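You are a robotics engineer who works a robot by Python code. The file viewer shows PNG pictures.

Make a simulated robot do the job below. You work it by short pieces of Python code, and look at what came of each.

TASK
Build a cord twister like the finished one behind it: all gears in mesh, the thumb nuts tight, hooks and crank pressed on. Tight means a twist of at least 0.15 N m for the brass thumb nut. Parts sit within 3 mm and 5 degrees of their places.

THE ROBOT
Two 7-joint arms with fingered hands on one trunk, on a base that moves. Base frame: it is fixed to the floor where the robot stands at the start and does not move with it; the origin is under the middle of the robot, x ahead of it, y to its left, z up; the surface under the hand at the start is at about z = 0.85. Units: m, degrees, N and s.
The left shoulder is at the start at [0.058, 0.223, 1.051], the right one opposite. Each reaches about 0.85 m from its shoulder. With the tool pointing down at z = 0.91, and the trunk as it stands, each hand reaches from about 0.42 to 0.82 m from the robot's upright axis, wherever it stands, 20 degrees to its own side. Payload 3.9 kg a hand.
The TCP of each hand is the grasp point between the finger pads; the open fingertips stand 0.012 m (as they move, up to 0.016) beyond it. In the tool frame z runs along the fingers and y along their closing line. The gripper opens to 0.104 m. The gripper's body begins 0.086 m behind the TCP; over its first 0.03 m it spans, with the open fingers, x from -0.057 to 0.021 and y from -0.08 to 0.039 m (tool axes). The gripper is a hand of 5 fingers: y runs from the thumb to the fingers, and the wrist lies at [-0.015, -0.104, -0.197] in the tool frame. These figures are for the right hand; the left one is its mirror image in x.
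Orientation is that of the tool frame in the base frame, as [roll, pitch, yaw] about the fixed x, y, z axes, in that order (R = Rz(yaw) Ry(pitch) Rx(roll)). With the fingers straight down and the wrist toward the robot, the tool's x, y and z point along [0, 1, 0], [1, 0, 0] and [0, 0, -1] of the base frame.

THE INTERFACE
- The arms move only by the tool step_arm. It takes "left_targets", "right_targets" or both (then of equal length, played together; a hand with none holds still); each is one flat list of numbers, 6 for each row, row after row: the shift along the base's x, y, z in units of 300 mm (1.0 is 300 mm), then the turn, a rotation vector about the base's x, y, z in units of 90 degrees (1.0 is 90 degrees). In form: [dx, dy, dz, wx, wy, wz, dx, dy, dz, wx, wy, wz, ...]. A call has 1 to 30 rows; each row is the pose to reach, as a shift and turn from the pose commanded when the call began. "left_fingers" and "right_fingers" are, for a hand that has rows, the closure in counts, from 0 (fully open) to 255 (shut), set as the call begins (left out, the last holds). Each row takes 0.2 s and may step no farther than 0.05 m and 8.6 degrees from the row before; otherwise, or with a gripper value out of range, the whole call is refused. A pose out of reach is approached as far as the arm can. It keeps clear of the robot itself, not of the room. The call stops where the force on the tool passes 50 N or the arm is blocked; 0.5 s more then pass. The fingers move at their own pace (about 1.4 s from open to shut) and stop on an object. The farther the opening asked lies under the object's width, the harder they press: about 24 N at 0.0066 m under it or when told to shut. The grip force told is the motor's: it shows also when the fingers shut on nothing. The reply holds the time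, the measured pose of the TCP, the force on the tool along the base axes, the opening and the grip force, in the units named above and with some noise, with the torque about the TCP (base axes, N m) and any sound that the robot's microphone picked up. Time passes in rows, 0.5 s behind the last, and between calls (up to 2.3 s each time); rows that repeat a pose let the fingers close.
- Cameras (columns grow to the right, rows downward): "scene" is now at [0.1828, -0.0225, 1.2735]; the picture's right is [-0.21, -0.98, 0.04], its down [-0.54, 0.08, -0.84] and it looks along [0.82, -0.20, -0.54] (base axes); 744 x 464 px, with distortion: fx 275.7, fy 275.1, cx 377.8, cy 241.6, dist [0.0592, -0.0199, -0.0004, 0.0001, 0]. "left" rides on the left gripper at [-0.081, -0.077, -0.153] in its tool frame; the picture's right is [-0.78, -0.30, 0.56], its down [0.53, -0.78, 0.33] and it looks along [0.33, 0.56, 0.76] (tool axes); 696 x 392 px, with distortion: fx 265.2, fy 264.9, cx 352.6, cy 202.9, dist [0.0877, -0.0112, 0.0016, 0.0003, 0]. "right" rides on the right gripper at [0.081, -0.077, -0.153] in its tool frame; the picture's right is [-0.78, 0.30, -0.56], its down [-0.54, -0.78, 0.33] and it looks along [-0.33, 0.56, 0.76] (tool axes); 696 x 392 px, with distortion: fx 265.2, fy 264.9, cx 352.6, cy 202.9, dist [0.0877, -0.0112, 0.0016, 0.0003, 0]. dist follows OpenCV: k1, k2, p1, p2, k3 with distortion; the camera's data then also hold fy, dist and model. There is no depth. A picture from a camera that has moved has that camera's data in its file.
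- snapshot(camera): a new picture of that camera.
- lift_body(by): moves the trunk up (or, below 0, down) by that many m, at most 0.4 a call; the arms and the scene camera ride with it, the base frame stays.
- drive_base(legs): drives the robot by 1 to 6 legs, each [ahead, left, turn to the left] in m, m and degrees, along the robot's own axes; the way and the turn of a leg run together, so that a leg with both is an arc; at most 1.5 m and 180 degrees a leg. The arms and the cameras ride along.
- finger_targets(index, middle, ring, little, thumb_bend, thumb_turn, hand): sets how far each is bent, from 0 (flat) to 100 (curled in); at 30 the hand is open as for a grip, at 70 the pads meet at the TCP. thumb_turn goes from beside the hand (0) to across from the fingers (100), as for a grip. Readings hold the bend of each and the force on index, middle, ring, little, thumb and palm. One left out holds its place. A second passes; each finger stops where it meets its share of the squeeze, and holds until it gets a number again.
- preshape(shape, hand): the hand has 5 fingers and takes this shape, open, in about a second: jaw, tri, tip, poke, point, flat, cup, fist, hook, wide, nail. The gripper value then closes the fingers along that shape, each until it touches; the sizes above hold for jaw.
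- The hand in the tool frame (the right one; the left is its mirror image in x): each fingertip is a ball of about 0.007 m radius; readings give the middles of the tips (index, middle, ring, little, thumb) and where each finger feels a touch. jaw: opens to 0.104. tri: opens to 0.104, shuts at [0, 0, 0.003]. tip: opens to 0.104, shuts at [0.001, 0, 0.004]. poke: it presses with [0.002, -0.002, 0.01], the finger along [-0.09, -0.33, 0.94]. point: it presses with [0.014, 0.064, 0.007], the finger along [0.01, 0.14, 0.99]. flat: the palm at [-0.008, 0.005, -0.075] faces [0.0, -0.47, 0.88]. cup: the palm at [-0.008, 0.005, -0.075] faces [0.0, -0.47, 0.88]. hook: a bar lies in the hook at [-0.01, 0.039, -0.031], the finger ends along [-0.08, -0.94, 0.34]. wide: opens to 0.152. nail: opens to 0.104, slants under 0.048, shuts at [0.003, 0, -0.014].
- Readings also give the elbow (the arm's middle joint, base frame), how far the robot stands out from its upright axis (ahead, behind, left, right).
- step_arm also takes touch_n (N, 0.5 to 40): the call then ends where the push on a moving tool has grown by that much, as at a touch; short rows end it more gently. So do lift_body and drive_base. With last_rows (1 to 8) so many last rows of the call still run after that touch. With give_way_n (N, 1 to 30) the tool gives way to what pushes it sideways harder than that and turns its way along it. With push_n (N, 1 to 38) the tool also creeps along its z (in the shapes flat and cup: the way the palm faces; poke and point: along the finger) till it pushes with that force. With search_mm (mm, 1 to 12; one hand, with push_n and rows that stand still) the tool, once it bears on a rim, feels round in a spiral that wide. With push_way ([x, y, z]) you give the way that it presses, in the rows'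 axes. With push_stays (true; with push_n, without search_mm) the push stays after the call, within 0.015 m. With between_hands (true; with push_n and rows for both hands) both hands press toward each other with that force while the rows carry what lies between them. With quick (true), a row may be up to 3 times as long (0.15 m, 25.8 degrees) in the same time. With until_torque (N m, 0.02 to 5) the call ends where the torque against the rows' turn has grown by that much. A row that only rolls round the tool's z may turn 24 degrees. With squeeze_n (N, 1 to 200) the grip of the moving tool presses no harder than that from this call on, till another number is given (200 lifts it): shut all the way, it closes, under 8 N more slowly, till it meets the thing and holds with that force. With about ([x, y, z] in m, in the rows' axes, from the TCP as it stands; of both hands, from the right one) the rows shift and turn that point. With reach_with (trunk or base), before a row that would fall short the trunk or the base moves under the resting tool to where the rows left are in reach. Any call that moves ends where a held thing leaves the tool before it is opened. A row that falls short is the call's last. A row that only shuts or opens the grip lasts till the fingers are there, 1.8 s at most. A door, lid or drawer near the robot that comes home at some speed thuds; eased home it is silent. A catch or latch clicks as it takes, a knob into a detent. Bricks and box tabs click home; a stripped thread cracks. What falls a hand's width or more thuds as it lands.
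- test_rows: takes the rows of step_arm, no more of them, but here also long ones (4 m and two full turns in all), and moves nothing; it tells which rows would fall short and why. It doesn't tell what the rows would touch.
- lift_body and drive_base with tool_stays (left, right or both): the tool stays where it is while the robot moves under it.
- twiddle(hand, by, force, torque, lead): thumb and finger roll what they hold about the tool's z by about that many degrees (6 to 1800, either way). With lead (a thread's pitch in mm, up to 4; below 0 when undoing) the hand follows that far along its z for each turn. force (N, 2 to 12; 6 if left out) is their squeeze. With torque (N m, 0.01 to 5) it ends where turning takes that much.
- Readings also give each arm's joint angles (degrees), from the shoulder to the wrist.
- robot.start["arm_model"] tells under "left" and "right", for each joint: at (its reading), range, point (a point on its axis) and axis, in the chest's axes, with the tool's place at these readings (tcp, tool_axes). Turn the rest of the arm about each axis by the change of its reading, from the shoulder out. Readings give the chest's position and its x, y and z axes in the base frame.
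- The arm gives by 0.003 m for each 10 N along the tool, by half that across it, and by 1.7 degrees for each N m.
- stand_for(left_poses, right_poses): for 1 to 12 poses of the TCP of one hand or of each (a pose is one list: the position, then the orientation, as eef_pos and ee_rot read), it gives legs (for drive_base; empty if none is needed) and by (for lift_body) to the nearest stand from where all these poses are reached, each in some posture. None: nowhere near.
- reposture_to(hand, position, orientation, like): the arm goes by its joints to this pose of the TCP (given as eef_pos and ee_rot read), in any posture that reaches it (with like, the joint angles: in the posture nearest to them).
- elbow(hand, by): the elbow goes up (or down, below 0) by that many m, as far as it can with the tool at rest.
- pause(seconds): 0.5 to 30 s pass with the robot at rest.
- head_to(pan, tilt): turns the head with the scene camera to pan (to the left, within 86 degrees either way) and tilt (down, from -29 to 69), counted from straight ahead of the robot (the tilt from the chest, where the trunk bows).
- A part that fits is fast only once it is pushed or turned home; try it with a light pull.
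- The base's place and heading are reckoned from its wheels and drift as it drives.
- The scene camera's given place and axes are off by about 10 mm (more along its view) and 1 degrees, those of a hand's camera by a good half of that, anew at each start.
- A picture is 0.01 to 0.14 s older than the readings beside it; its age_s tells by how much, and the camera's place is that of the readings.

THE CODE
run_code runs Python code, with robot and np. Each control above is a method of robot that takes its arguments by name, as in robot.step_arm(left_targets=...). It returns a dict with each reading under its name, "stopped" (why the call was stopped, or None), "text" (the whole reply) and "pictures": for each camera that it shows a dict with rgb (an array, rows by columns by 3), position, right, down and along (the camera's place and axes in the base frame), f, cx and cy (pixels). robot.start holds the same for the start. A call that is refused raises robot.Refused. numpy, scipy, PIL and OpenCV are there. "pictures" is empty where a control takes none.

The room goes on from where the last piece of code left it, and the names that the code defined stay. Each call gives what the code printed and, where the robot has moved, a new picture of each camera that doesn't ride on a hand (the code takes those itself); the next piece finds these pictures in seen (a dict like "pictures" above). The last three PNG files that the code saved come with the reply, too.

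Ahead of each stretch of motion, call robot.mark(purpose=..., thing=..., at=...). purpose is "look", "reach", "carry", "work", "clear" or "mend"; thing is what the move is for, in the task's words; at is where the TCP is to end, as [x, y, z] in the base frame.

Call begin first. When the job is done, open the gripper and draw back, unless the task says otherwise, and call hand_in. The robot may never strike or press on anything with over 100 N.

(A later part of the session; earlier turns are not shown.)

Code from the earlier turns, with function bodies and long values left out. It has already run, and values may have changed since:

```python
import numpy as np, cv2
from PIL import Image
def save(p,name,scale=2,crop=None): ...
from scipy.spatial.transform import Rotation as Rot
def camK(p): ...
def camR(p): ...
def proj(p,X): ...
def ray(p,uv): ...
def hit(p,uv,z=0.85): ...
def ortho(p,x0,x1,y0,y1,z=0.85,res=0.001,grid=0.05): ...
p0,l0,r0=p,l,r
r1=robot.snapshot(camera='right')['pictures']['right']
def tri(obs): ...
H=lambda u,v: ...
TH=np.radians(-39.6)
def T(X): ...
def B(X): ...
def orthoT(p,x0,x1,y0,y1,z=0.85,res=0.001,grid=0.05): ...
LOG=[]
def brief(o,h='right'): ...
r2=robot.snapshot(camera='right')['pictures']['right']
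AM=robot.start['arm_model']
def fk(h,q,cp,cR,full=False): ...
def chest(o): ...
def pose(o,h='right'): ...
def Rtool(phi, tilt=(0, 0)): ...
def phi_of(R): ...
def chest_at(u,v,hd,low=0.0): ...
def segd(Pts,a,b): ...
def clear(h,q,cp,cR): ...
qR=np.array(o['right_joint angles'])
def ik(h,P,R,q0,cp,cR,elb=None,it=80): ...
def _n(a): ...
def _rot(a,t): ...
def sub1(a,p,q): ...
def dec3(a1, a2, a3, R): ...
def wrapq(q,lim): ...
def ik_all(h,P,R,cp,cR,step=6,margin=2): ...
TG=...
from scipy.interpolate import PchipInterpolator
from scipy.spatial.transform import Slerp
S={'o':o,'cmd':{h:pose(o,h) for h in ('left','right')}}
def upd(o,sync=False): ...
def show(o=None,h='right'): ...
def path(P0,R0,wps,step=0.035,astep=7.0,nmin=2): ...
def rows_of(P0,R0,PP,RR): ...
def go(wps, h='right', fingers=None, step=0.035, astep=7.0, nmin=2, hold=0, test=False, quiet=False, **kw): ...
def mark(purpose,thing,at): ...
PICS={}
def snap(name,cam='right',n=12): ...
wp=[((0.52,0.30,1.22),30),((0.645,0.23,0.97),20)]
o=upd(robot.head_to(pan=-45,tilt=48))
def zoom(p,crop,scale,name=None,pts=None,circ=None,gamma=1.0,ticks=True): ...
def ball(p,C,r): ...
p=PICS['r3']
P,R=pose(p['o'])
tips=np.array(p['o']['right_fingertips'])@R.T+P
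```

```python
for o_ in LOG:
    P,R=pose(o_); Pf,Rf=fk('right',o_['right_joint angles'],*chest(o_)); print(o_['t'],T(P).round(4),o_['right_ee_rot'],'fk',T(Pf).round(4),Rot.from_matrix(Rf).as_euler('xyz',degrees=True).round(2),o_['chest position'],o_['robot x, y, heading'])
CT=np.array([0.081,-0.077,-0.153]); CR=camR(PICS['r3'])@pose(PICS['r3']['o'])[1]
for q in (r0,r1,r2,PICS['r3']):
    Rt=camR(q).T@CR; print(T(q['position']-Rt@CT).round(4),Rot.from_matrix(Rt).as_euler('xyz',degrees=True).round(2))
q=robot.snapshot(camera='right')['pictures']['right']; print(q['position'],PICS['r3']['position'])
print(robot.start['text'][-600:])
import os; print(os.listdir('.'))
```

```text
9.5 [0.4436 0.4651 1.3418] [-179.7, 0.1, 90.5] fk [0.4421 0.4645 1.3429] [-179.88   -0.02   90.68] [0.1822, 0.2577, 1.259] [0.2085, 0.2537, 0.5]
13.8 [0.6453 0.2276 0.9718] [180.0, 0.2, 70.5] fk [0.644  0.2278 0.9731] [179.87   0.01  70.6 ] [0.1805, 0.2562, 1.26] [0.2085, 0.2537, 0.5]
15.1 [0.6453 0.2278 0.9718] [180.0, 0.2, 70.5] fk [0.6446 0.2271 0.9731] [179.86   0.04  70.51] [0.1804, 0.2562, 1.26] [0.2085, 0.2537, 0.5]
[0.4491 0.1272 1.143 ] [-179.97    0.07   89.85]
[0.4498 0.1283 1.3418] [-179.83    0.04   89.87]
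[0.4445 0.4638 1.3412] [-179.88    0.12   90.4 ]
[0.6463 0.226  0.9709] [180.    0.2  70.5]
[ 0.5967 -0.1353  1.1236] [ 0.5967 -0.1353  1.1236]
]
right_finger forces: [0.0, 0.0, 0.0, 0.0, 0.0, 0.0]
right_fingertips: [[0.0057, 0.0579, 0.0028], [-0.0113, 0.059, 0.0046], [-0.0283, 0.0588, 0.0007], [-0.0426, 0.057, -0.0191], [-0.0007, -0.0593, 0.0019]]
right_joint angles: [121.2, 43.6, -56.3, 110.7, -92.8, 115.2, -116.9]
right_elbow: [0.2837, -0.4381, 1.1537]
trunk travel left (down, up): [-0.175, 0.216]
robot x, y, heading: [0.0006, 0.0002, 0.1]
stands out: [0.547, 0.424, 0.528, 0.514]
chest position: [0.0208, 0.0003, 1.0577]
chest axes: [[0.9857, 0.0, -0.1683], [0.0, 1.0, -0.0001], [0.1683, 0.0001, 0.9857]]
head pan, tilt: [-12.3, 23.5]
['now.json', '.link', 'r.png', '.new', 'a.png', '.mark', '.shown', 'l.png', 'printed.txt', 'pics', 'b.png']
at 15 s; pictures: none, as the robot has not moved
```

```python
from scipy.optimize import least_squares
for nm,q,o_ in (('r0',r0,robot.start),('r1',r1,{'right_eef_pos':[0.4278,-0.1864,1.3420],'right_ee_rot':[-179.7,0,90.0]}),('r2',r2,{'right_eef_pos':[0.6383,0.0758,1.3415],'right_ee_rot':[-179.65,0.15,90.5]})):
    q=dict(q); q['f32']=q['rgb'].astype(np.float32); q['o']={k:v for k,v in o_.items() if k!='pictures'}; q['cam']='right'; PICS[nm]=q
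for nm,st in (('r0',0),('r1',0),('r2',1),('r3',1)): PICS[nm]['stand']=st
HE={'x':np.zeros(6)}
def camof(P,R,he=None):
    he=HE['x'] if he is None else he
    Rc=(R@Rot.from_rotvec(he[3:]).as_matrix()@CR.T).T
    return {'position':P+R@(CT+he[:3]),'right':Rc[0],'down':Rc[1],'along':Rc[2]}
def cal(nm,he=None):
    p=dict(PICS[nm]); p.update(camof(*p.get('pose',pose(p['o'])),he)); return p
def handmask(p):
    m=np.ones((392,696),np.uint8); cv2.fillPoly(m,[np.array([[270,150],[340,125],[440,140],[696,270],[696,392],[400,392],[340,350],[225,390],[225,260],[300,250]])],0); m[:4]=0; return m
def patch(p,C,half,res,img=None):
    g=np.arange(-half,half+res/2,res); XX,YY=np.meshgrid(g,g,indexing='ij')
    uv=proj(p,np.c_[XX.ravel()+C[0],YY.ravel()+C[1],np.full(XX.size,C[2])]).astype(np.float32).reshape(*XX.shape,2)
    return cv2.remap(p['f32'] if img is None else img,uv[...,0],uv[...,1],cv2.INTER_CUBIC),uv
def match(pA,uv,z,pB,half=0.012,rng=0.03):
    C=hit(pA,uv,z)[0]; ra=np.linalg.norm(C-pA['position'])/265; rb=np.linalg.norm(C-pB['position'])/265; res=max(ra,rb)/2.5
    half=max(half,6*max(ra,rb)); n=int(half/res); m=int(rng/res)
    a,_=patch(pA,C,n*res,res); b,uvb=patch(pB,C,(n+m)*res,res)
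    s=0.6*np.sqrt(abs(ra**2-rb**2))/res
    if s>0.3:
        if ra<rb: a=cv2.GaussianBlur(a,(0,0),s)
        else: b=cv2.GaussianBlur(b,(0,0),s)
    r=cv2.matchTemplate(b,a,cv2.TM_CCOEFF_NORMED); i,j=np.unravel_index(r.argmax(),r.shape)
    if min(i,j)<1 or i>=r.shape[0]-1 or j>=r.shape[1]-1: return None,0
    di=0.5*(r[i-1,j]-r[i+1,j])/(r[i-1,j]-2*r[i,j]+r[i+1,j]); dj=0.5*(r[i,j-1]-r[i,j+1])/(r[i,j-1]-2*r[i,j]+r[i,j+1])
    u=proj(pB,C+np.array([(i+di-m)*res,(j+dj-m)*res,0]))[0]
    if not(6<u[0]<690 and 6<u[1]<386) or not handmask(pB)[int(u[1]),int(u[0])]: return None,0
    return u,r[i,j]
TR=[]
def tracks(a,others,extra=[],n=60,thr=0.88,rng=0.02):
    pA=cal(a); g=cv2.cvtColor(pA['rgb'],cv2.COLOR_RGB2GRAY); m=handmask(pA); m[:8]=0;m[-8:]=0;m[:,:8]=0;m[:,-8:]=0
    f=cv2.goodFeaturesToTrack(g,n,0.01,12,mask=m,blockSize=7).reshape(-1,2); out=[]
    L=[(uv,0.854) for uv in f]
    L=[(uv,z) for uv,z in L if (lambda X:0.27<X[0]<0.8 and not(0.57<X[0]<0.76 and 0.27<X[1]<0.49) and not(X[0]<0.6 and X[1]>0.49))(T(hit(pA,uv,z)[0]))]+extra
    for uv,z in L:
        t={a:np.array(uv,float)}
        for b in others:
            u,sc=match(pA,uv,z,cal(b),rng=rng)
            if sc>thr: t[b]=u
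        if len(t)>1: out.append(t)
    return out
ex=[((54.5,71),0.897),((167.5,53.5),0.897),((282.3,188),0.897),((213.8,235.8),0.897),((162,108),0.905),((256,197),0.92)]
TR=tracks('r3',['r0','r1','r2'],ex,thr=0.82)+tracks('r0',['r1','r2'])+tracks('r2',['r1'])
print(len(TR),[ (k,sum(k in t for t in TR)) for k in('r0','r1','r2','r3')])
TIPOBS=[('r3',0,(352.7,229.3)),('r3',4,(330.0,291.0))]
def BA(TR,TIPOBS,sp=0.0004,sa=0.001):
    names=sorted({k for t in TR for k in t}|{t[0] for t in TIPOBS}); stands=sorted({PICS[n]['stand'] for n in names}); ns=len(stands)-1
    def cams(x):
        out={}
        for i,n in enumerate(names):
            P,R=PICS[n].get('pose',pose(PICS[n]['o'])); d=x[6+3*ns+6*i:][:6]; P=P+d[:3]; R=Rot.from_rotvec(d[3:]).as_matrix()@R
            k=stands.index(PICS[n]['stand'])
            if k<ns:
                s=x[6+3*k:][:3]; Rz=_rot(np.array([0,0,1.]),s[2]); P=Rz@P+np.r_[s[:2],0]; R=Rz@R
            p=dict(PICS[n]); p.update(camof(P,R,x[:6])); out[n]=(p,P,R)
        return out
    RAY={}
    for n in names:
        q=dict(PICS[n]); q.update(right=[1,0,0],down=[0,1,0],along=[0,0,1])
        for i,t in enumerate(TR):
            if n in t: RAY[i,n]=ray(q,t[n])[0]
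    def res(x,ret=False):
        C=cams(x); Rc={n:camR(C[n][0]) for n in names}; r=[]; Xs=[]
        for i,t in enumerate(TR):
            D=np.array([RAY[i,n]@Rc[n] for n in t]); O=np.array([C[n][0]['position'] for n in t]); w=1/(O[:,2]-0.85)**2
            M=(np.eye(3)-D[:,:,None]*D[:,None,:])*w[:,None,None]; X=np.linalg.solve(M.sum(0),np.einsum('kij,kj->i',M,O)); Xs.append(X)
            V=X-O; V/=np.linalg.norm(V,axis=1,keepdims=True); e=(V-D).ravel()*300/0.35; r.append(e/(1+(e@e)/4)**0.4)
        rt=[]
        for n,k,uv in TIPOBS:
            p,P,R=C[n]; rt.append((proj(p,P+R@np.array(PICS[n]['o']['right_fingertips'][k]))[0]-uv)/0.6)
        if ret: return r,rt,np.array(Xs),C
        pri=np.r_[x[:3]/0.005,x[3:6]/0.012,x[6:6+3*ns]/0.01,(x[6+3*ns:].reshape(-1,6)/np.r_[[sp]*3,[sa]*3]).ravel()]
        return np.concatenate(r+rt+[pri])
    x0=np.zeros(6+3*ns+6*len(names)); x0[:6]=HE['x']; s=least_squares(res,x0,x_scale=0.001,max_nfev=40)
    cov=np.linalg.inv(s.jac.T@s.jac); r,rt,Xs,C=res(s.x,True)
    print('he mm',(s.x[:3]*1000).round(2),'deg',np.degrees(s.x[3:6]).round(2),'sd',(np.sqrt(np.diag(cov))[:6]*[1e3,1e3,1e3,57,57,57]).round(2),'odo',s.x[6:6+3*ns].round(4))
    print('median res',np.median([np.linalg.norm(e) for e in r]).round(2),'tips px',(np.array(rt)*0.6).round(1).tolist())
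    return s.x,Xs,r,C
x,Xs,rr,C=BA(TR,TIPOBS); HE['x']=x[:6]
for t,X,e in zip(TR,Xs,rr):
    if 'r3' in t: print(t['r3'].round(0),list(t),T(X).round(4),np.linalg.norm(e).round(1))
```

```text
35 [('r0', 33), ('r1', 34), ('r2', 2), ('r3', 9)]
he mm [-2.14  4.82 -3.95] deg [ 0.3  -0.62 -0.34] sd [1.17 0.96 1.89 0.18 0.16 0.34] odo [ 0.0015 -0.0057 -0.0004]
median res 0.23 tips px [[-0.2, -0.1], [0.2, 0.1]]
[110. 338.] ['r3', 'r0', 'r1'] [0.533  0.2828 0.8611] 1.4
[ 86. 348.] ['r3', 'r1'] [0.523  0.2867 0.8599] 0.3
[203.  15.] ['r3', 'r0', 'r1'] [0.7807 0.5141 0.8516] 0.1
[ 74. 195.] ['r3', 'r0', 'r1'] [0.5737 0.3808 0.857 ] 1.0
[99. 25.] ['r3', 'r0', 'r1'] [0.6776 0.513  0.8505] 0.7
[54. 71.] ['r3', 'r0'] [0.6104 0.4418 0.9003] 0.5
[168.  54.] ['r3', 'r0', 'r1'] [0.6852 0.4447 0.8968] 0.5
[214. 236.] ['r3', 'r1'] [0.6099 0.2966 0.9035] 0.3
[162. 108.] ['r3', 'r0', 'r1'] [0.6509 0.4052 0.8922] 0.4
at 15 s; pictures: none, as the robot has not moved
```

```python
def toolhit(nm,uv,x):
    p=cal(nm); P,R=pose(p['o']); d=R.T@ray(p,uv)[0]; c=R.T@(p['position']-P); return c+d*(x-c[0])/d[0]
for nm_,uv,xx in [('PIP cap',(378,188),0.010),('DIP cap',(359,209),0.007),('PIP outer',(383,180),0.003),('thumb IP',(331,299),0.008),('MCP top',(432,156),0.012)]: print(nm_,toolhit('r3',uv,xx).round(4))
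def robT(o=None):
    x,y,h=(o or S['o'])['robot x, y, heading']; t=T([x,y,0]); return t[0],t[1],h-np.degrees(TH)
print(robT())
print('table back edge',T(hit(cal('r3'),[(222,10),(290,103),(360,190)],0.85)).round(4))
u,v,hd=robT(); d=np.array([0.02-u,0.43-v]); a=np.radians(hd)
leg=[float(np.cos(a)*d[0]+np.sin(a)*d[1]),float(-np.sin(a)*d[0]+np.cos(a)*d[1]),float(60-hd)]; print(leg)
mark('reach','the white gear',(0.645,0.228,0.97))
o=upd(robot.drive_base(legs=[leg],tool_stays='right'),True); show(); print(robT())
STAND=2
def snap(name,cam='right',n=12):
    ps=[robot.snapshot(camera=cam)['pictures'][cam] for _ in range(n)]
    p=dict(ps[-1]); p['f32']=np.mean([q['rgb'] for q in ps],0).astype(np.float32); p['rgb']=p['f32'].round().astype(np.uint8); p['o']={k:v for k,v in S['o'].items() if k!='pictures'}; p['cam']=cam; p['stand']=STAND; PICS[name]=p
    return cal(name) if cam=='right' else p
p=snap('r4'); Image.fromarray(orthoT(p,0.55,0.85,0.0,0.55,z=0.86,res=0.0004,grid=0.02)).save('a.png')
```

```text
PIP cap [ 0.01    0.0415 -0.0317]
DIP cap [ 0.007   0.034  -0.0092]
PIP outer [ 0.003   0.0595 -0.0223]
thumb IP [ 0.008  -0.0342 -0.0178]
MCP top [ 0.012   0.0391 -0.0801]
(-0.0010624550804905486, 0.3283821115548195, 40.1)
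table back edge [[0.811  0.5196 0.85  ]
 [0.8055 0.3871 0.85  ]
 [0.809  0.2365 0.85  ]]
[0.08156560580094768, 0.06416287256972866, 19.9]
T pos [0.6483 0.2334 0.9718] phi 20.8 z [ 0.004  0.009 -1.   ] F [ 0.6 -0.7 -0.3] M [ 0.027 -0.017 -0.02 ] open 0.0351 grip 0.0 ff [0.0, 0.0, 0.0, 0.0, 0.1, 0.0]
  q [71.8, 131.2, -103.7, 109.9, -110.5, 25.7, -145.5] clear {'upper': 0.291, 'fore': 0.262, 'hand': 0.266, 'cam': 0.19} [0.333 0.036 1.318] chest [-0.013  0.406  1.261] t 18.8
(-0.001643092574930366, 0.43419455345131885, 61.0)
at 19 s; pictures: scene, a.png
```

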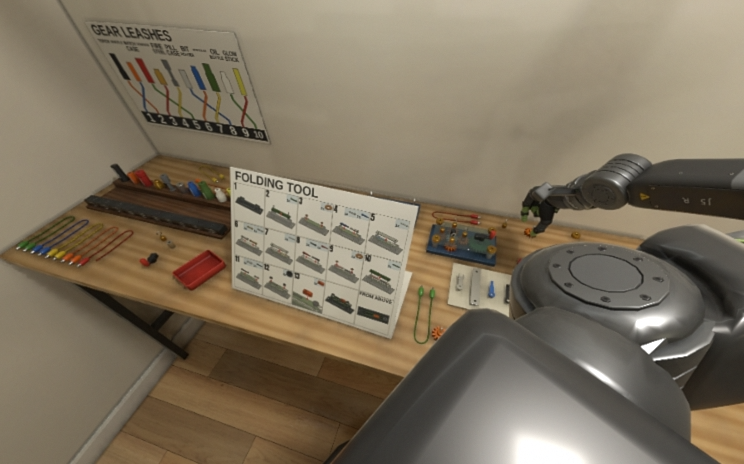

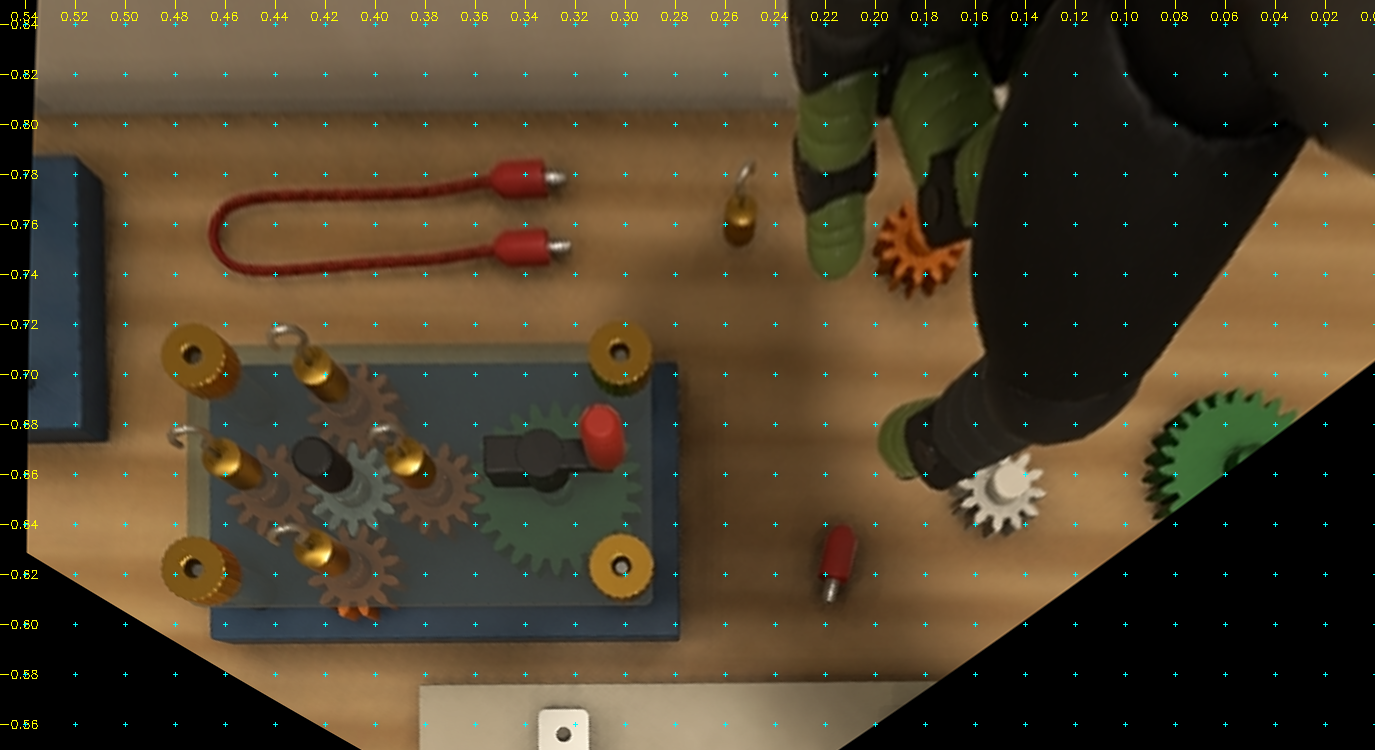

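```python
mark('reach','the white gear',(0.652,0.151,0.872))
o=go([((0.651,0.153,0.905),20)])
p=snap('r5'); zoom(p,(0,0,696,392),2.5,'r.png',gamma=0.8); zoom(p,(270,200,400,330),8,'a.png',gamma=0.8);
```

```text
T pos [0.6519 0.1555 0.9039] phi 19.8 z [-0.002 -0.004 -1.   ] F [ 0.7 -0.2 -0.1] M [-0.005  0.022 -0.01 ] open 0.0351 grip 0.1 ff [0.1, 0.1, 0.1, 0.1, 0.0, 0.0]
  q [52.6, 122.4, -115.7, 96.0, -101.3, -4.5, -146.8] clear {'upper': 0.289, 'fore': 0.334, 'hand': 0.344, 'cam': 0.268} [0.388 0.076 1.349] chest [-0.011  0.406  1.259] t 20.9
at 21 s; pictures: scene, r.png, a.png
```

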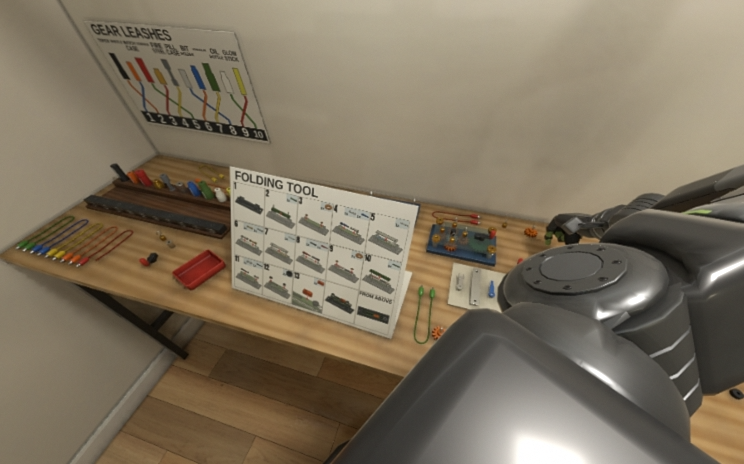

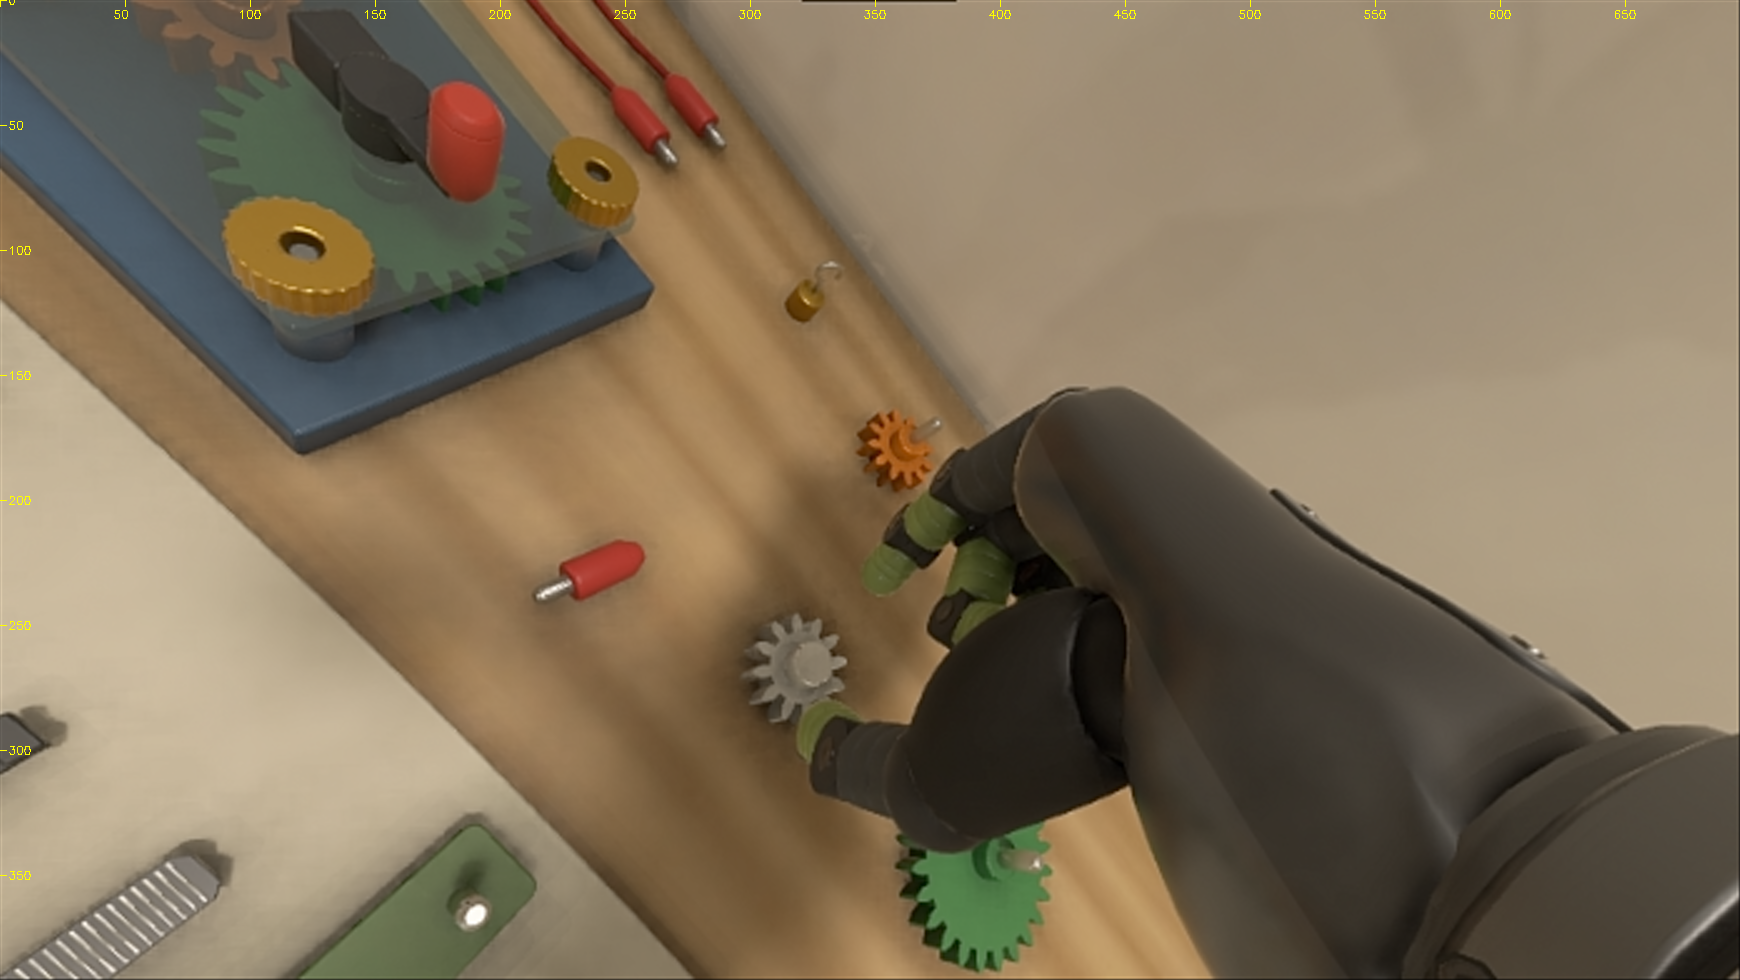

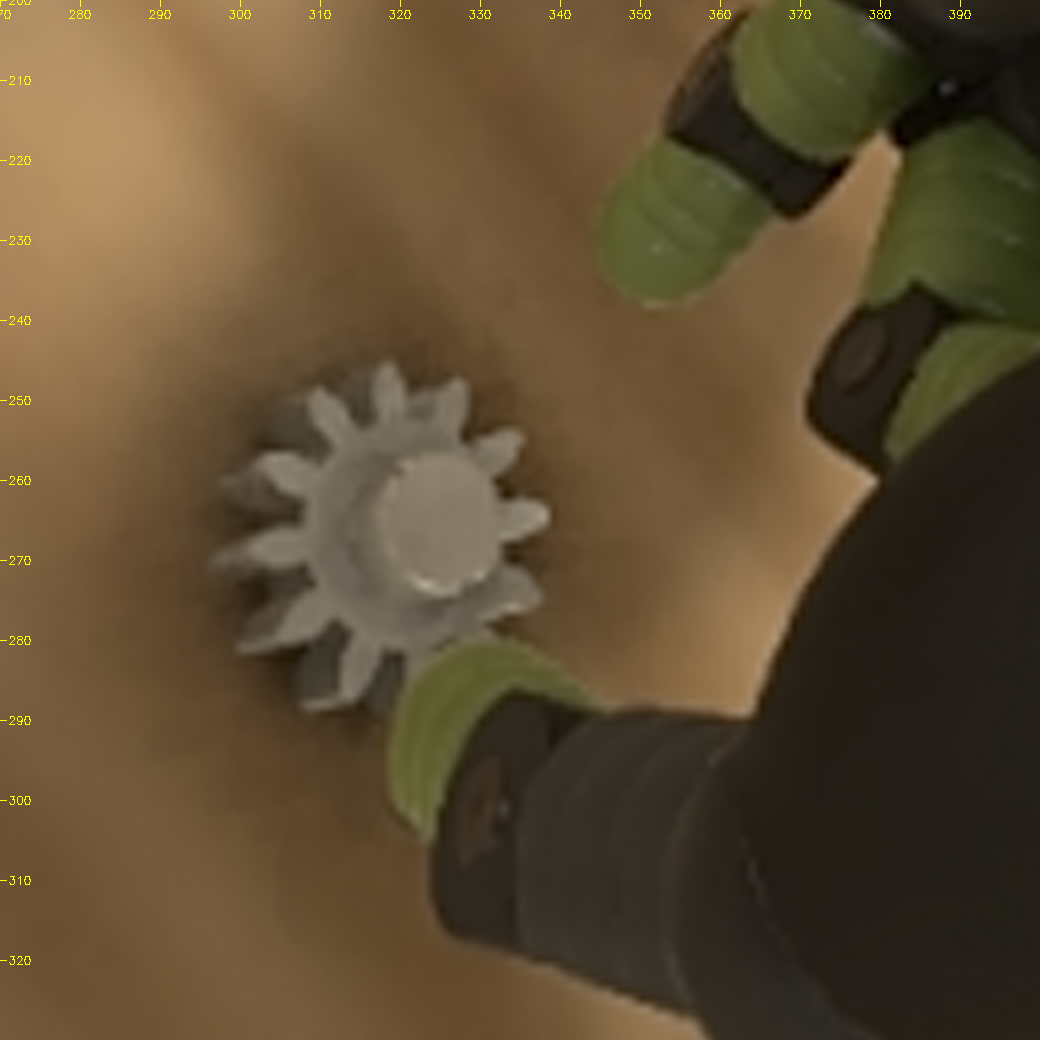

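```python
ex4=[(proj(cal('r4'),B(X))[0],X[2]) for X in [(0.6125,0.4425,0.899),(0.687,0.4445,0.899),(0.688,0.2975,0.899),(0.613,0.2965,0.899)]]
TR=tracks('r3',['r0','r1','r2','r4'],ex,thr=0.82,rng=0.012)+tracks('r0',['r1','r2'],rng=0.012)+tracks('r2',['r1'],rng=0.012)+tracks('r4',['r5'],ex4,rng=0.012)+tracks('r5',['r4','r3','r2','r0'],rng=0.012)
print(len(TR),[ (k,sum(k in t for t in TR)) for k in('r0','r1','r2','r3','r4','r5')])
x,Xs,rr,C=BA(TR,TIPOBS); HE['x']=x[:6]
for t,X,e in zip(TR,Xs,rr):
    if 'r5' in t: print(t['r5'].round(0),list(t),T(X).round(4),np.linalg.norm(e).round(1))
from scipy.ndimage import map_coordinates, gaussian_filter
from scipy.optimize import minimize
def gear_xy(N,ph,m=0.0025,rt=None,rr=None):
    rp=m*N/2; rt=rt or rp+m; rr=rr or rp-1.25*m; out=[]
    prof=[(rr,0.50*np.pi*m/2*rr/rp*1.05 if N<15 else 0.66*np.pi*m/2),(rp-0.4*m,0.47*np.pi*m/2 if N<15 else 0.53*np.pi*m/2),(rp,0.44*np.pi*m/2),(rp+0.5*m,0.32*np.pi*m/2),(rt,0.14*np.pi*m/2)]
    for k in range(N):
        a=np.radians(ph)+2*np.pi*k/N
        for r,w in prof: out.append((r,a-w/r))
        for r,w in prof[::-1]: out.append((r,a+w/r))
    out=np.array(out+[out[0]]); return np.c_[out[:,0]*np.cos(out[:,1]),out[:,0]*np.sin(out[:,1])]
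def densify(c,ds=0.0006):
    s=np.r_[0,np.cumsum(np.linalg.norm(np.diff(c,axis=0),axis=1))]; t=np.linspace(0,s[-1],max(8,int(s[-1]/ds))); return np.stack([np.interp(t,s,c[:,i]) for i in range(c.shape[1])],1)
def circT(u,v,z,r,a0=0,a1=360,n=40):
    t=np.radians(np.linspace(a0,a1,n)); return np.c_[u+r*np.cos(t),v+r*np.sin(t),np.full(n,z)]
def gearT(u,v,z,N,ph,m=0.0025):
    g=gear_xy(N,ph,m); g=np.stack([np.interp(np.arange(0,len(g)-1+1e-9,0.5),np.arange(len(g)),g[:,i]) for i in (0,1)],1); return np.c_[g+[u,v],np.full(len(g),z)]
def grads(p,sig):
    key=('g',sig); c=PICS_G.setdefault(id(p['f32']),{})
    if key not in c:
        im=np.log(p['f32']+12); c[key]=(np.stack([gaussian_filter(im[...,i],sig,order=(0,1)) for i in range(3)]),np.stack([gaussian_filter(im[...,i],sig,order=(1,0)) for i in range(3)]))
    return c[key]
PICS_G={}
def edgescore(p,curves,sig,mask=None):
    gx,gy=grads(p,sig); tot=0; n=0
    for c in curves:
        uv=proj(p,B(c)); t=np.gradient(uv,axis=0); L=np.linalg.norm(t,axis=1)+1e-9; nx,ny=-t[:,1]/L,t[:,0]/L
        co=[uv[:,1],uv[:,0]]; g=np.stack([map_coordinates(gx[i],co,order=1)*nx+map_coordinates(gy[i],co,order=1)*ny for i in range(3)])
        s=np.sqrt(np.sqrt((g**2).sum(0)+1e-5))
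        if mask is not None: s=s*map_coordinates(mask,co,order=1)
        tot+=s.sum(); n+=len(s)
    return tot/n
def efit(ps,model,x0,sc,masks=None,sigs=(1.2,0.7)):
    x0=np.array(x0,float); sc=np.array(sc,float); z=np.zeros(len(x0)); masks=masks or [None]*len(ps)
    for sig in sigs:
        f=lambda z:-sum(edgescore(p,model(x0+z*sc,p),sig,m) for p,m in zip(ps,masks))
        r=minimize(f,z,method='Nelder-Mead',options=dict(initial_simplex=np.vstack([z,z+np.eye(len(z))*sig/1.2]),xatol=0.02,fatol=1e-6,maxiter=600)); z=r.x
    return x0+z*sc,-r.fun/len(ps)
def over(p,curves,half=32,scale=8,name=None,gamma=0.75):
    cs=[proj(p,B(c)) for c in curves]; c=np.vstack(cs); c=(c.min(0)+c.max(0))/2; x,y=int(c[0]),int(c[1])
    return zoom(p,(x-half,y-half,x+half,y+half),scale,name,circ=cs,gamma=gamma)
def sv(ims,name='a.png'): Image.fromarray(np.hstack(ims)).save(name)
ps=[cal('r4'),cal('r5')]
X,_=tri([(ps[1],(324.6,265.2)),(ps[0],proj(ps[0],B((0.656,0.147,0.86)))[0])]); print('hubtop',T(X))
g0=T(hit(ps[1],(319.5,266.5),0.86)[0]); print(g0)
best=max([efit(ps,lambda x,p:[gearT(x[0],x[1],x[2],12,x[3])],[g0[0],g0[1],0.86,ph],[1e-3,1e-3,2e-3,4]) for ph in (0,10,20)],key=lambda r:r[1]); print(best); gw=best[0]
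hw,s=efit(ps,lambda x,p:[circT(*x)],[gw[0],gw[1],gw[2]+0.008,0.0065],[1e-3,1e-3,2e-3,5e-4]); print(hw,s)
sv([over(p,[gearT(*gw[:3],12,gw[3]),circT(*hw)]) for p in ps])
```

```text
42 [('r0', 31), ('r1', 32), ('r2', 2), ('r3', 17), ('r4', 17), ('r5', 1)]
he mm [-2.01  4.81 -3.74] deg [ 0.2  -0.61 -0.16] sd [1.18 0.95 1.89 0.18 0.17 0.34] odo [ 0.0034 -0.0065  0.0023  0.0026 -0.0011  0.0026]
median res 0.26 tips px [[-0.3, -0.2], [0.3, 0.1]]
[268.  29.] ['r5', 'r4', 'r3'] [0.7786 0.354  0.862 ] 1.7
hubtop [0.65028482 0.15442743 0.87520054]
[0.65384644 0.15264285 0.86      ]
(array([ 0.6515341 ,  0.15355111,  0.86721916, 23.05081692]), 0.5892049600090745)
[0.65154355 0.15331507 0.87446752 0.00670455] 0.4612633659003912
at 21 s; pictures: a.png
```

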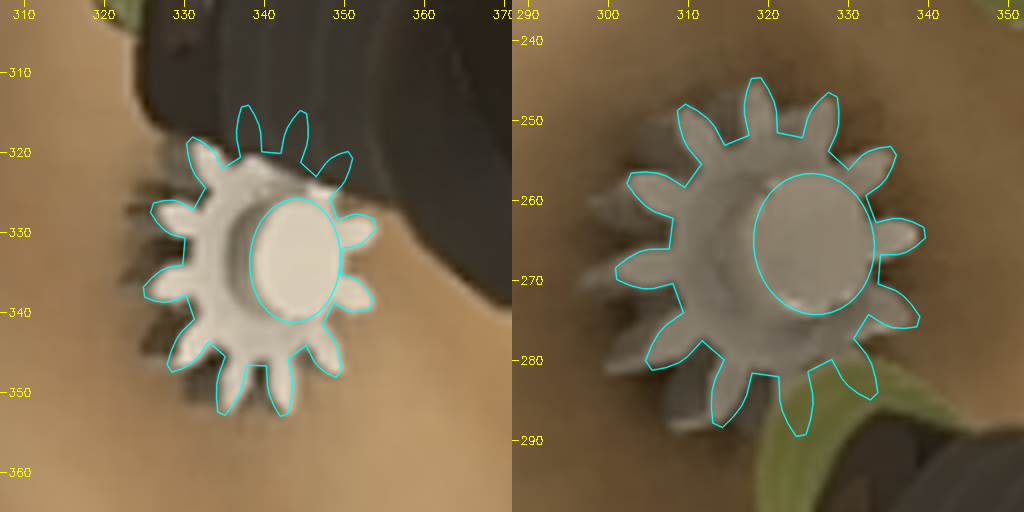

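```python
def cur(h='right'): P,R=pose(S['o'],h); return T(P)
def cmdT(h='right'): return T(S['cmd'][h][0])
def goto(tg,phi=None,h='right',**kw):
    # aim so that the measured TCP lands on tg (takes out the present command/measure offset)
    return go([(np.array(tg)+cmdT(h)-cur(h),phi)],h=h,**kw)
def intool(p,X):
    P,R=pose(p['o']); return R.T@(B(X)-P)
o=goto((0.6515,0.1535,0.884),38,fingers=143,step=0.015,astep=4)
print(o['right_fingertips'])
p=snap('r6'); ps=[cal('r5'),p]
for q in ([cal('r4')],[cal('r5')],[p]):
    print(efit(q,lambda x,p:[gearT(x[0],x[1],gw[2],12,x[2])],[gw[0],gw[1],gw[3]],[1e-3,1e-3,4]))
P,R=pose(p['o']); tips=np.array(p['o']['right_fingertips'])@R.T+P
zoom(p,(280,190,400,330),7,'a.png',circ=[ball(p,tips[0],0.006),ball(p,tips[4],0.0072),proj(p,B(gearT(*gw[:3],12,gw[3])))],gamma=0.7);
```

```text
T pos [0.6509 0.153  0.8862] phi 38.3 z [-0.002 -0.004 -1.   ] F [-1.1  0.2 -0.3] M [ 0.014 -0.001  0.   ] open 0.0453 grip 0.1 ff [0.0, 0.0, 0.0, 0.0, 0.1, 0.0]
  q [34.0, 113.1, -114.1, 86.2, -118.7, -28.1, -134.0] clear {'upper': 0.283, 'fore': 0.343, 'hand': 0.369, 'cam': 0.304} [0.438 0.121 1.347] chest [-0.011  0.407  1.259] t 22.6
[[0.0002, 0.0306, 0.004], [-0.0085, -0.0033, -0.0467], [-0.0248, -0.0075, -0.0551], [-0.036, -0.0083, -0.0616], [-0.0005, -0.03, 0.0039]]
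(array([ 0.65201404,  0.15290752, 22.79748827]), 0.6267710953078658)
(array([ 0.65114913,  0.15384299, 22.51510749]), 0.6119595719120483)
(array([ 0.65255653,  0.15611563, 18.49924702]), 0.1290142036756667)
at 23 s; pictures: scene, a.png
```

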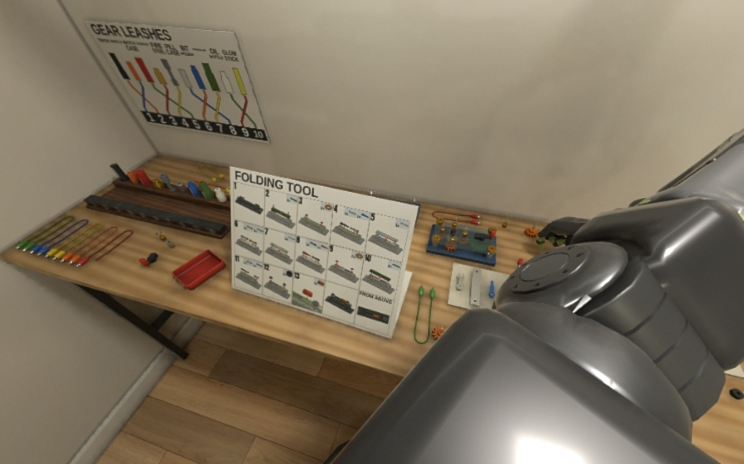

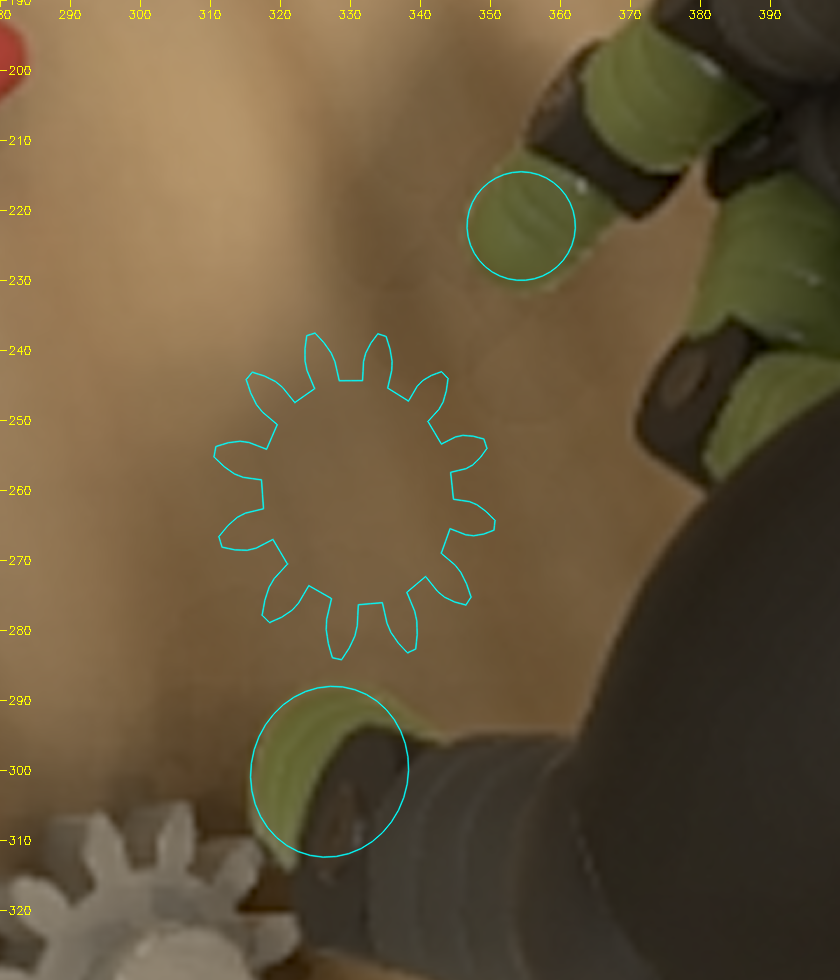

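```python
print(S['o']['text'])
p=cal('r6'); zoom(p,(0,0,696,392),2.5,'r.png',gamma=0.8)
sv([orthoT(cal(n),0.55,0.83,0.0,0.35,z=0.86,res=0.0005,grid=0.02) for n in ('r5','r6')])
```

```text
t: 22.6
left_eef_pos: [0.6332, 0.7127, 1.2923]
left_ee_rot: [179.8, 0.1, 111.3]
left_wrist_force: [-0.6, -0.2, 0.3]
left_moment: [0.02, -0.01, -0.02]
left_opening: 0.1036
left_grasp_force: 0.1
left_shape: jaw
left_bend: [30.0, 30.0, 30.0, 30.0, 30.0, 97.0]
left_finger forces: [0.0, 0.0, 0.0, 0.1, 0.1, 0.1]
left_fingertips: [[-0.0056, 0.058, 0.0031], [0.0104, 0.0588, 0.004], [0.0278, 0.0594, -0.0005], [0.043, 0.0565, -0.0189], [-0.0007, -0.0588, 0.002]]
left_joint angles: [88.4, 40.1, -41.1, 103.3, 64.4, -114.9, 44.9]
left_elbow: [0.3764, 0.8247, 1.2698]
right_eef_pos: [0.5991, -0.297, 0.8862]
right_ee_rot: [-179.8, 0.1, 88.7]
right_wrist_force: [-0.7, 0.9, -0.3]
right_moment: [0.01, -0.01, 0.0]
right_opening: 0.0453
right_grasp_force: 0.1
right_shape: tip
right_bend: [52.0, 93.0, 95.0, 96.0, 53.0, 100.0]
right_finger forces: [0.0, 0.0, 0.0, 0.0, 0.1, 0.0]
right_fingertips: [[0.0002, 0.0306, 0.004], [-0.0085, -0.0033, -0.0467], [-0.0248, -0.0075, -0.0551], [-0.036, -0.0083, -0.0616], [-0.0005, -0.03, 0.0039]]
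right_joint angles: [34.0, 113.1, -114.1, 86.2, -118.7, -28.1, -134.0]
right_elbow: [0.4152, -0.1815, 1.3523]
right joints allow a turn about the tool's z of: [10.0, -70.0]
trunk travel left (down, up): [-0.375, 0.017]
robot x, y, heading: [0.2755, 0.3355, 21.4]
stands out: [0.545, 0.316, 0.503, 0.77]
chest position: [0.2506, 0.3206, 1.259]
chest axes: [[0.932, 0.3626, -0.0012], [-0.3626, 0.932, 0.0015], [0.0016, -0.0009, 1.0]]
head pan, tilt: [-45.0, 48.0]
at 23 s; pictures: r.png, a.png
```

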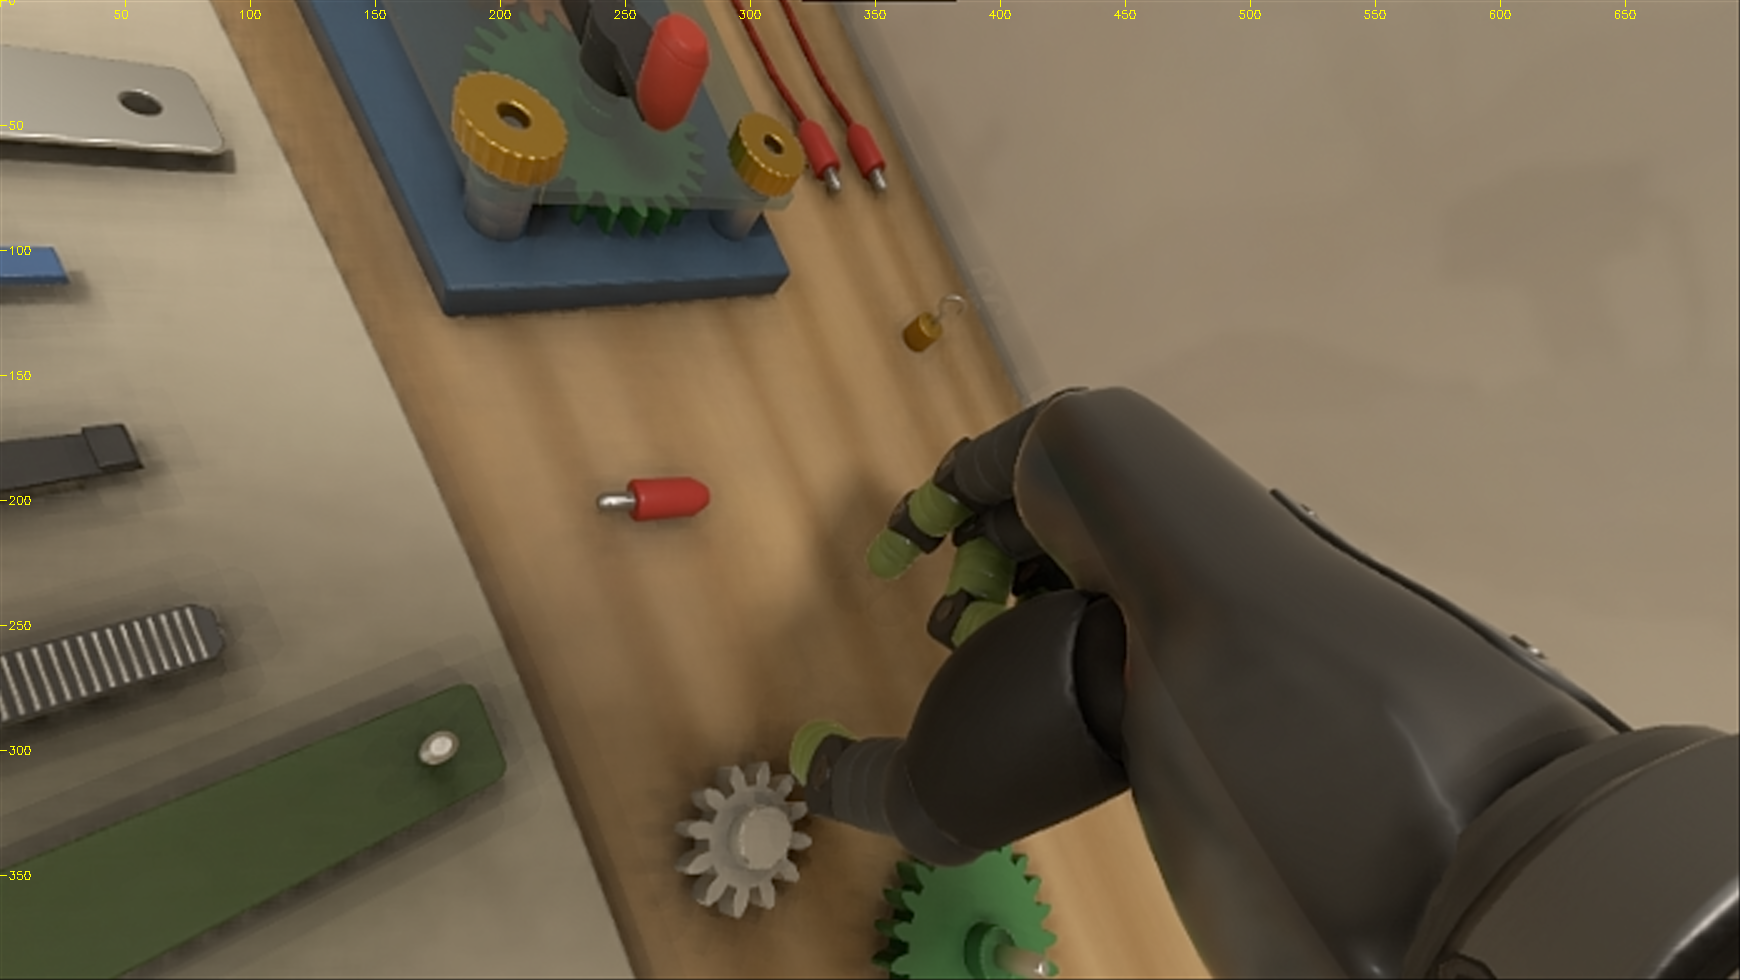

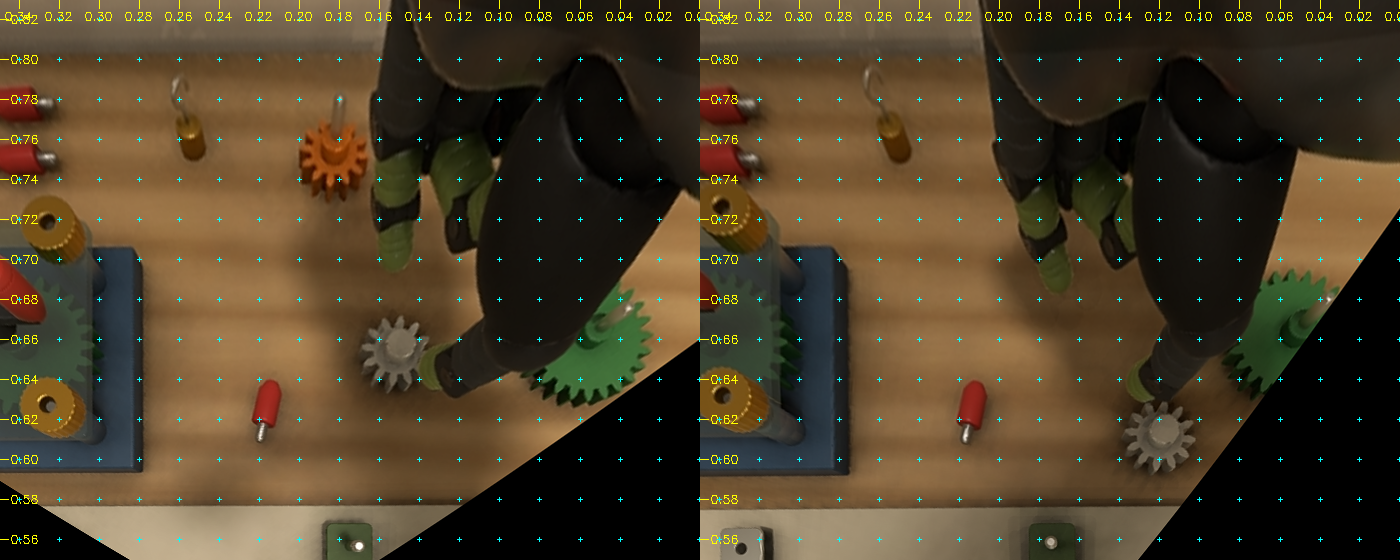

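```python
def circtrack(names,X,r,a0=0,a1=360,fitr=False):
    t={}
    for n in names:
        p=cal(n); uv=proj(p,B(X))[0]
        if not(12<uv[0]<684 and 12<uv[1]<380): continue
        x,s=efit([p],lambda x,p:[circT(x[0],x[1],X[2],x[2],a0,a1)],[X[0],X[1],r],[7e-4,7e-4,3e-4]); t[n]=proj(p,B((x[0],x[1],X[2])))[0]; print(n,x.round(4),round(s,2),t[n].round(1))
    return t
X1,e=tri([(cal('r5'),(121,97)),(cal('r6'),(205.5,46)),(cal('r4'),TR[[i for i,t in enumerate(TR) if 'r3' in t and abs(t['r3'][0]-213.8)<.1][0]]['r4'])]); print(T(X1),e)
X2,e=tri([(cal('r5'),(239,68.5)),(cal('r6'),(309.5,57.5)),(cal('r4'),proj(cal('r4'),B((0.7085,0.302,0.86)))[0])]); print(T(X2),e)
N1=circtrack(['r3','r4','r5','r6'],T(X1),0.0112); N2=circtrack(['r3','r4','r5','r6'],T(X2),0.0112)
ex5=[((240,227),0.860),((221,236),0.858),((321,120),0.86),((263,56),0.86),((120,174),0.864),((190,366),0.875)]
TR+= [N1,N2]+tracks('r5',['r4','r3','r6'],ex5,n=1,thr=0.8,rng=0.008)+tracks('r6',['r4','r3','r5'],[((55.5,41),0.858)],n=1,thr=0.8,rng=0.008)
x,Xs,rr,C=BA(TR,TIPOBS); HE['x']=x[:6]
for t,X,e in zip(TR,Xs,rr):
    if 'r5' in t or 'r6' in t: print(list(t),T(X).round(4),np.linalg.norm(e).round(1))
def fitgear(ps,g0,z,N=12,masks=None):
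    return max([efit(ps,lambda x,p:[gearT(x[0],x[1],z,N,x[2])],[g0[0],g0[1],ph],[1e-3,1e-3,48/N],masks) for ph in np.arange(3)*120/N],key=lambda r:r[1])
ps=[cal('r4'),cal('r5')]; gw,s=efit(ps,lambda x,p:[gearT(x[0],x[1],x[2],12,x[3])],gw,[1e-3,1e-3,2e-3,4]); print(gw,s)
p=cal('r6'); g,s=fitgear([p],T(hit(p,(299,335),gw[2])[0]),gw[2]); print(g,s)
sv([over(p,[gearT(g[0],g[1],gw[2],12,g[2])],40),over(p,[circT(*T(X1),0.0112)],40)])
```

```text
[0.61197677 0.29870017 0.90514417] [array([0.8, 2.4]), array([ 0.8, -1.4]), array([-0.6, -0.2])]
[0.68231219 0.29844946 0.90543439] [array([0.5, 1.1]), array([-0.4, -0.8]), array([ 0.1, -0.3])]
r3 [0.6099 0.2963 0.0106] 0.67 [214.1 236. ]
r4 [0.6122 0.2981 0.0106] 0.7 [217.5 240.5]
r5 [0.6121 0.2995 0.0106] 0.54 [120.8  97.9]
r6 [0.611  0.2975 0.0109] 0.53 [205.4  46.3]
r3 [0.6791 0.2962 0.0115] 0.52 [281.3 189.5]
r4 [0.6828 0.2982 0.0104] 0.58 [285.2 193.2]
r5 [0.6823 0.2988 0.0104] 0.62 [239.1  69.2]
r6 [0.6819 0.2972 0.0107] 0.6 [309.4  58.1]
he mm [-2.54  5.26 -2.6 ] deg [ 0.18 -0.62 -0.15] sd [1.12 0.9  1.78 0.17 0.16 0.3 ] odo [ 0.0032 -0.0068  0.0027  0.0027 -0.0013  0.0029]
median res 0.29 tips px [[-0.3, -0.4], [0.2, 0.4]]
['r5', 'r4', 'r3'] [0.7806 0.3542 0.8595] 1.8
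['r3', 'r4', 'r5', 'r6'] [0.6126 0.2984 0.9037] 2.0
['r3', 'r4', 'r5', 'r6'] [0.6834 0.2982 0.9036] 1.9
['r5', 'r6'] [0.6308 0.2165 0.8512] 0.7
['r5', 'r6'] [0.6168 0.2192 0.8511] 0.3
['r5', 'r6'] [0.7518 0.3308 0.8591] 0.5
['r5', 'r4', 'r3', 'r6'] [0.5979 0.2829 0.856 ] 2.1
[ 0.65225312  0.15315338  0.86600991 23.02841537] 0.58966144485821
[ 0.61069118  0.12195645 22.55148539] 0.6895460583331523
at 23 s; pictures: a.png
```

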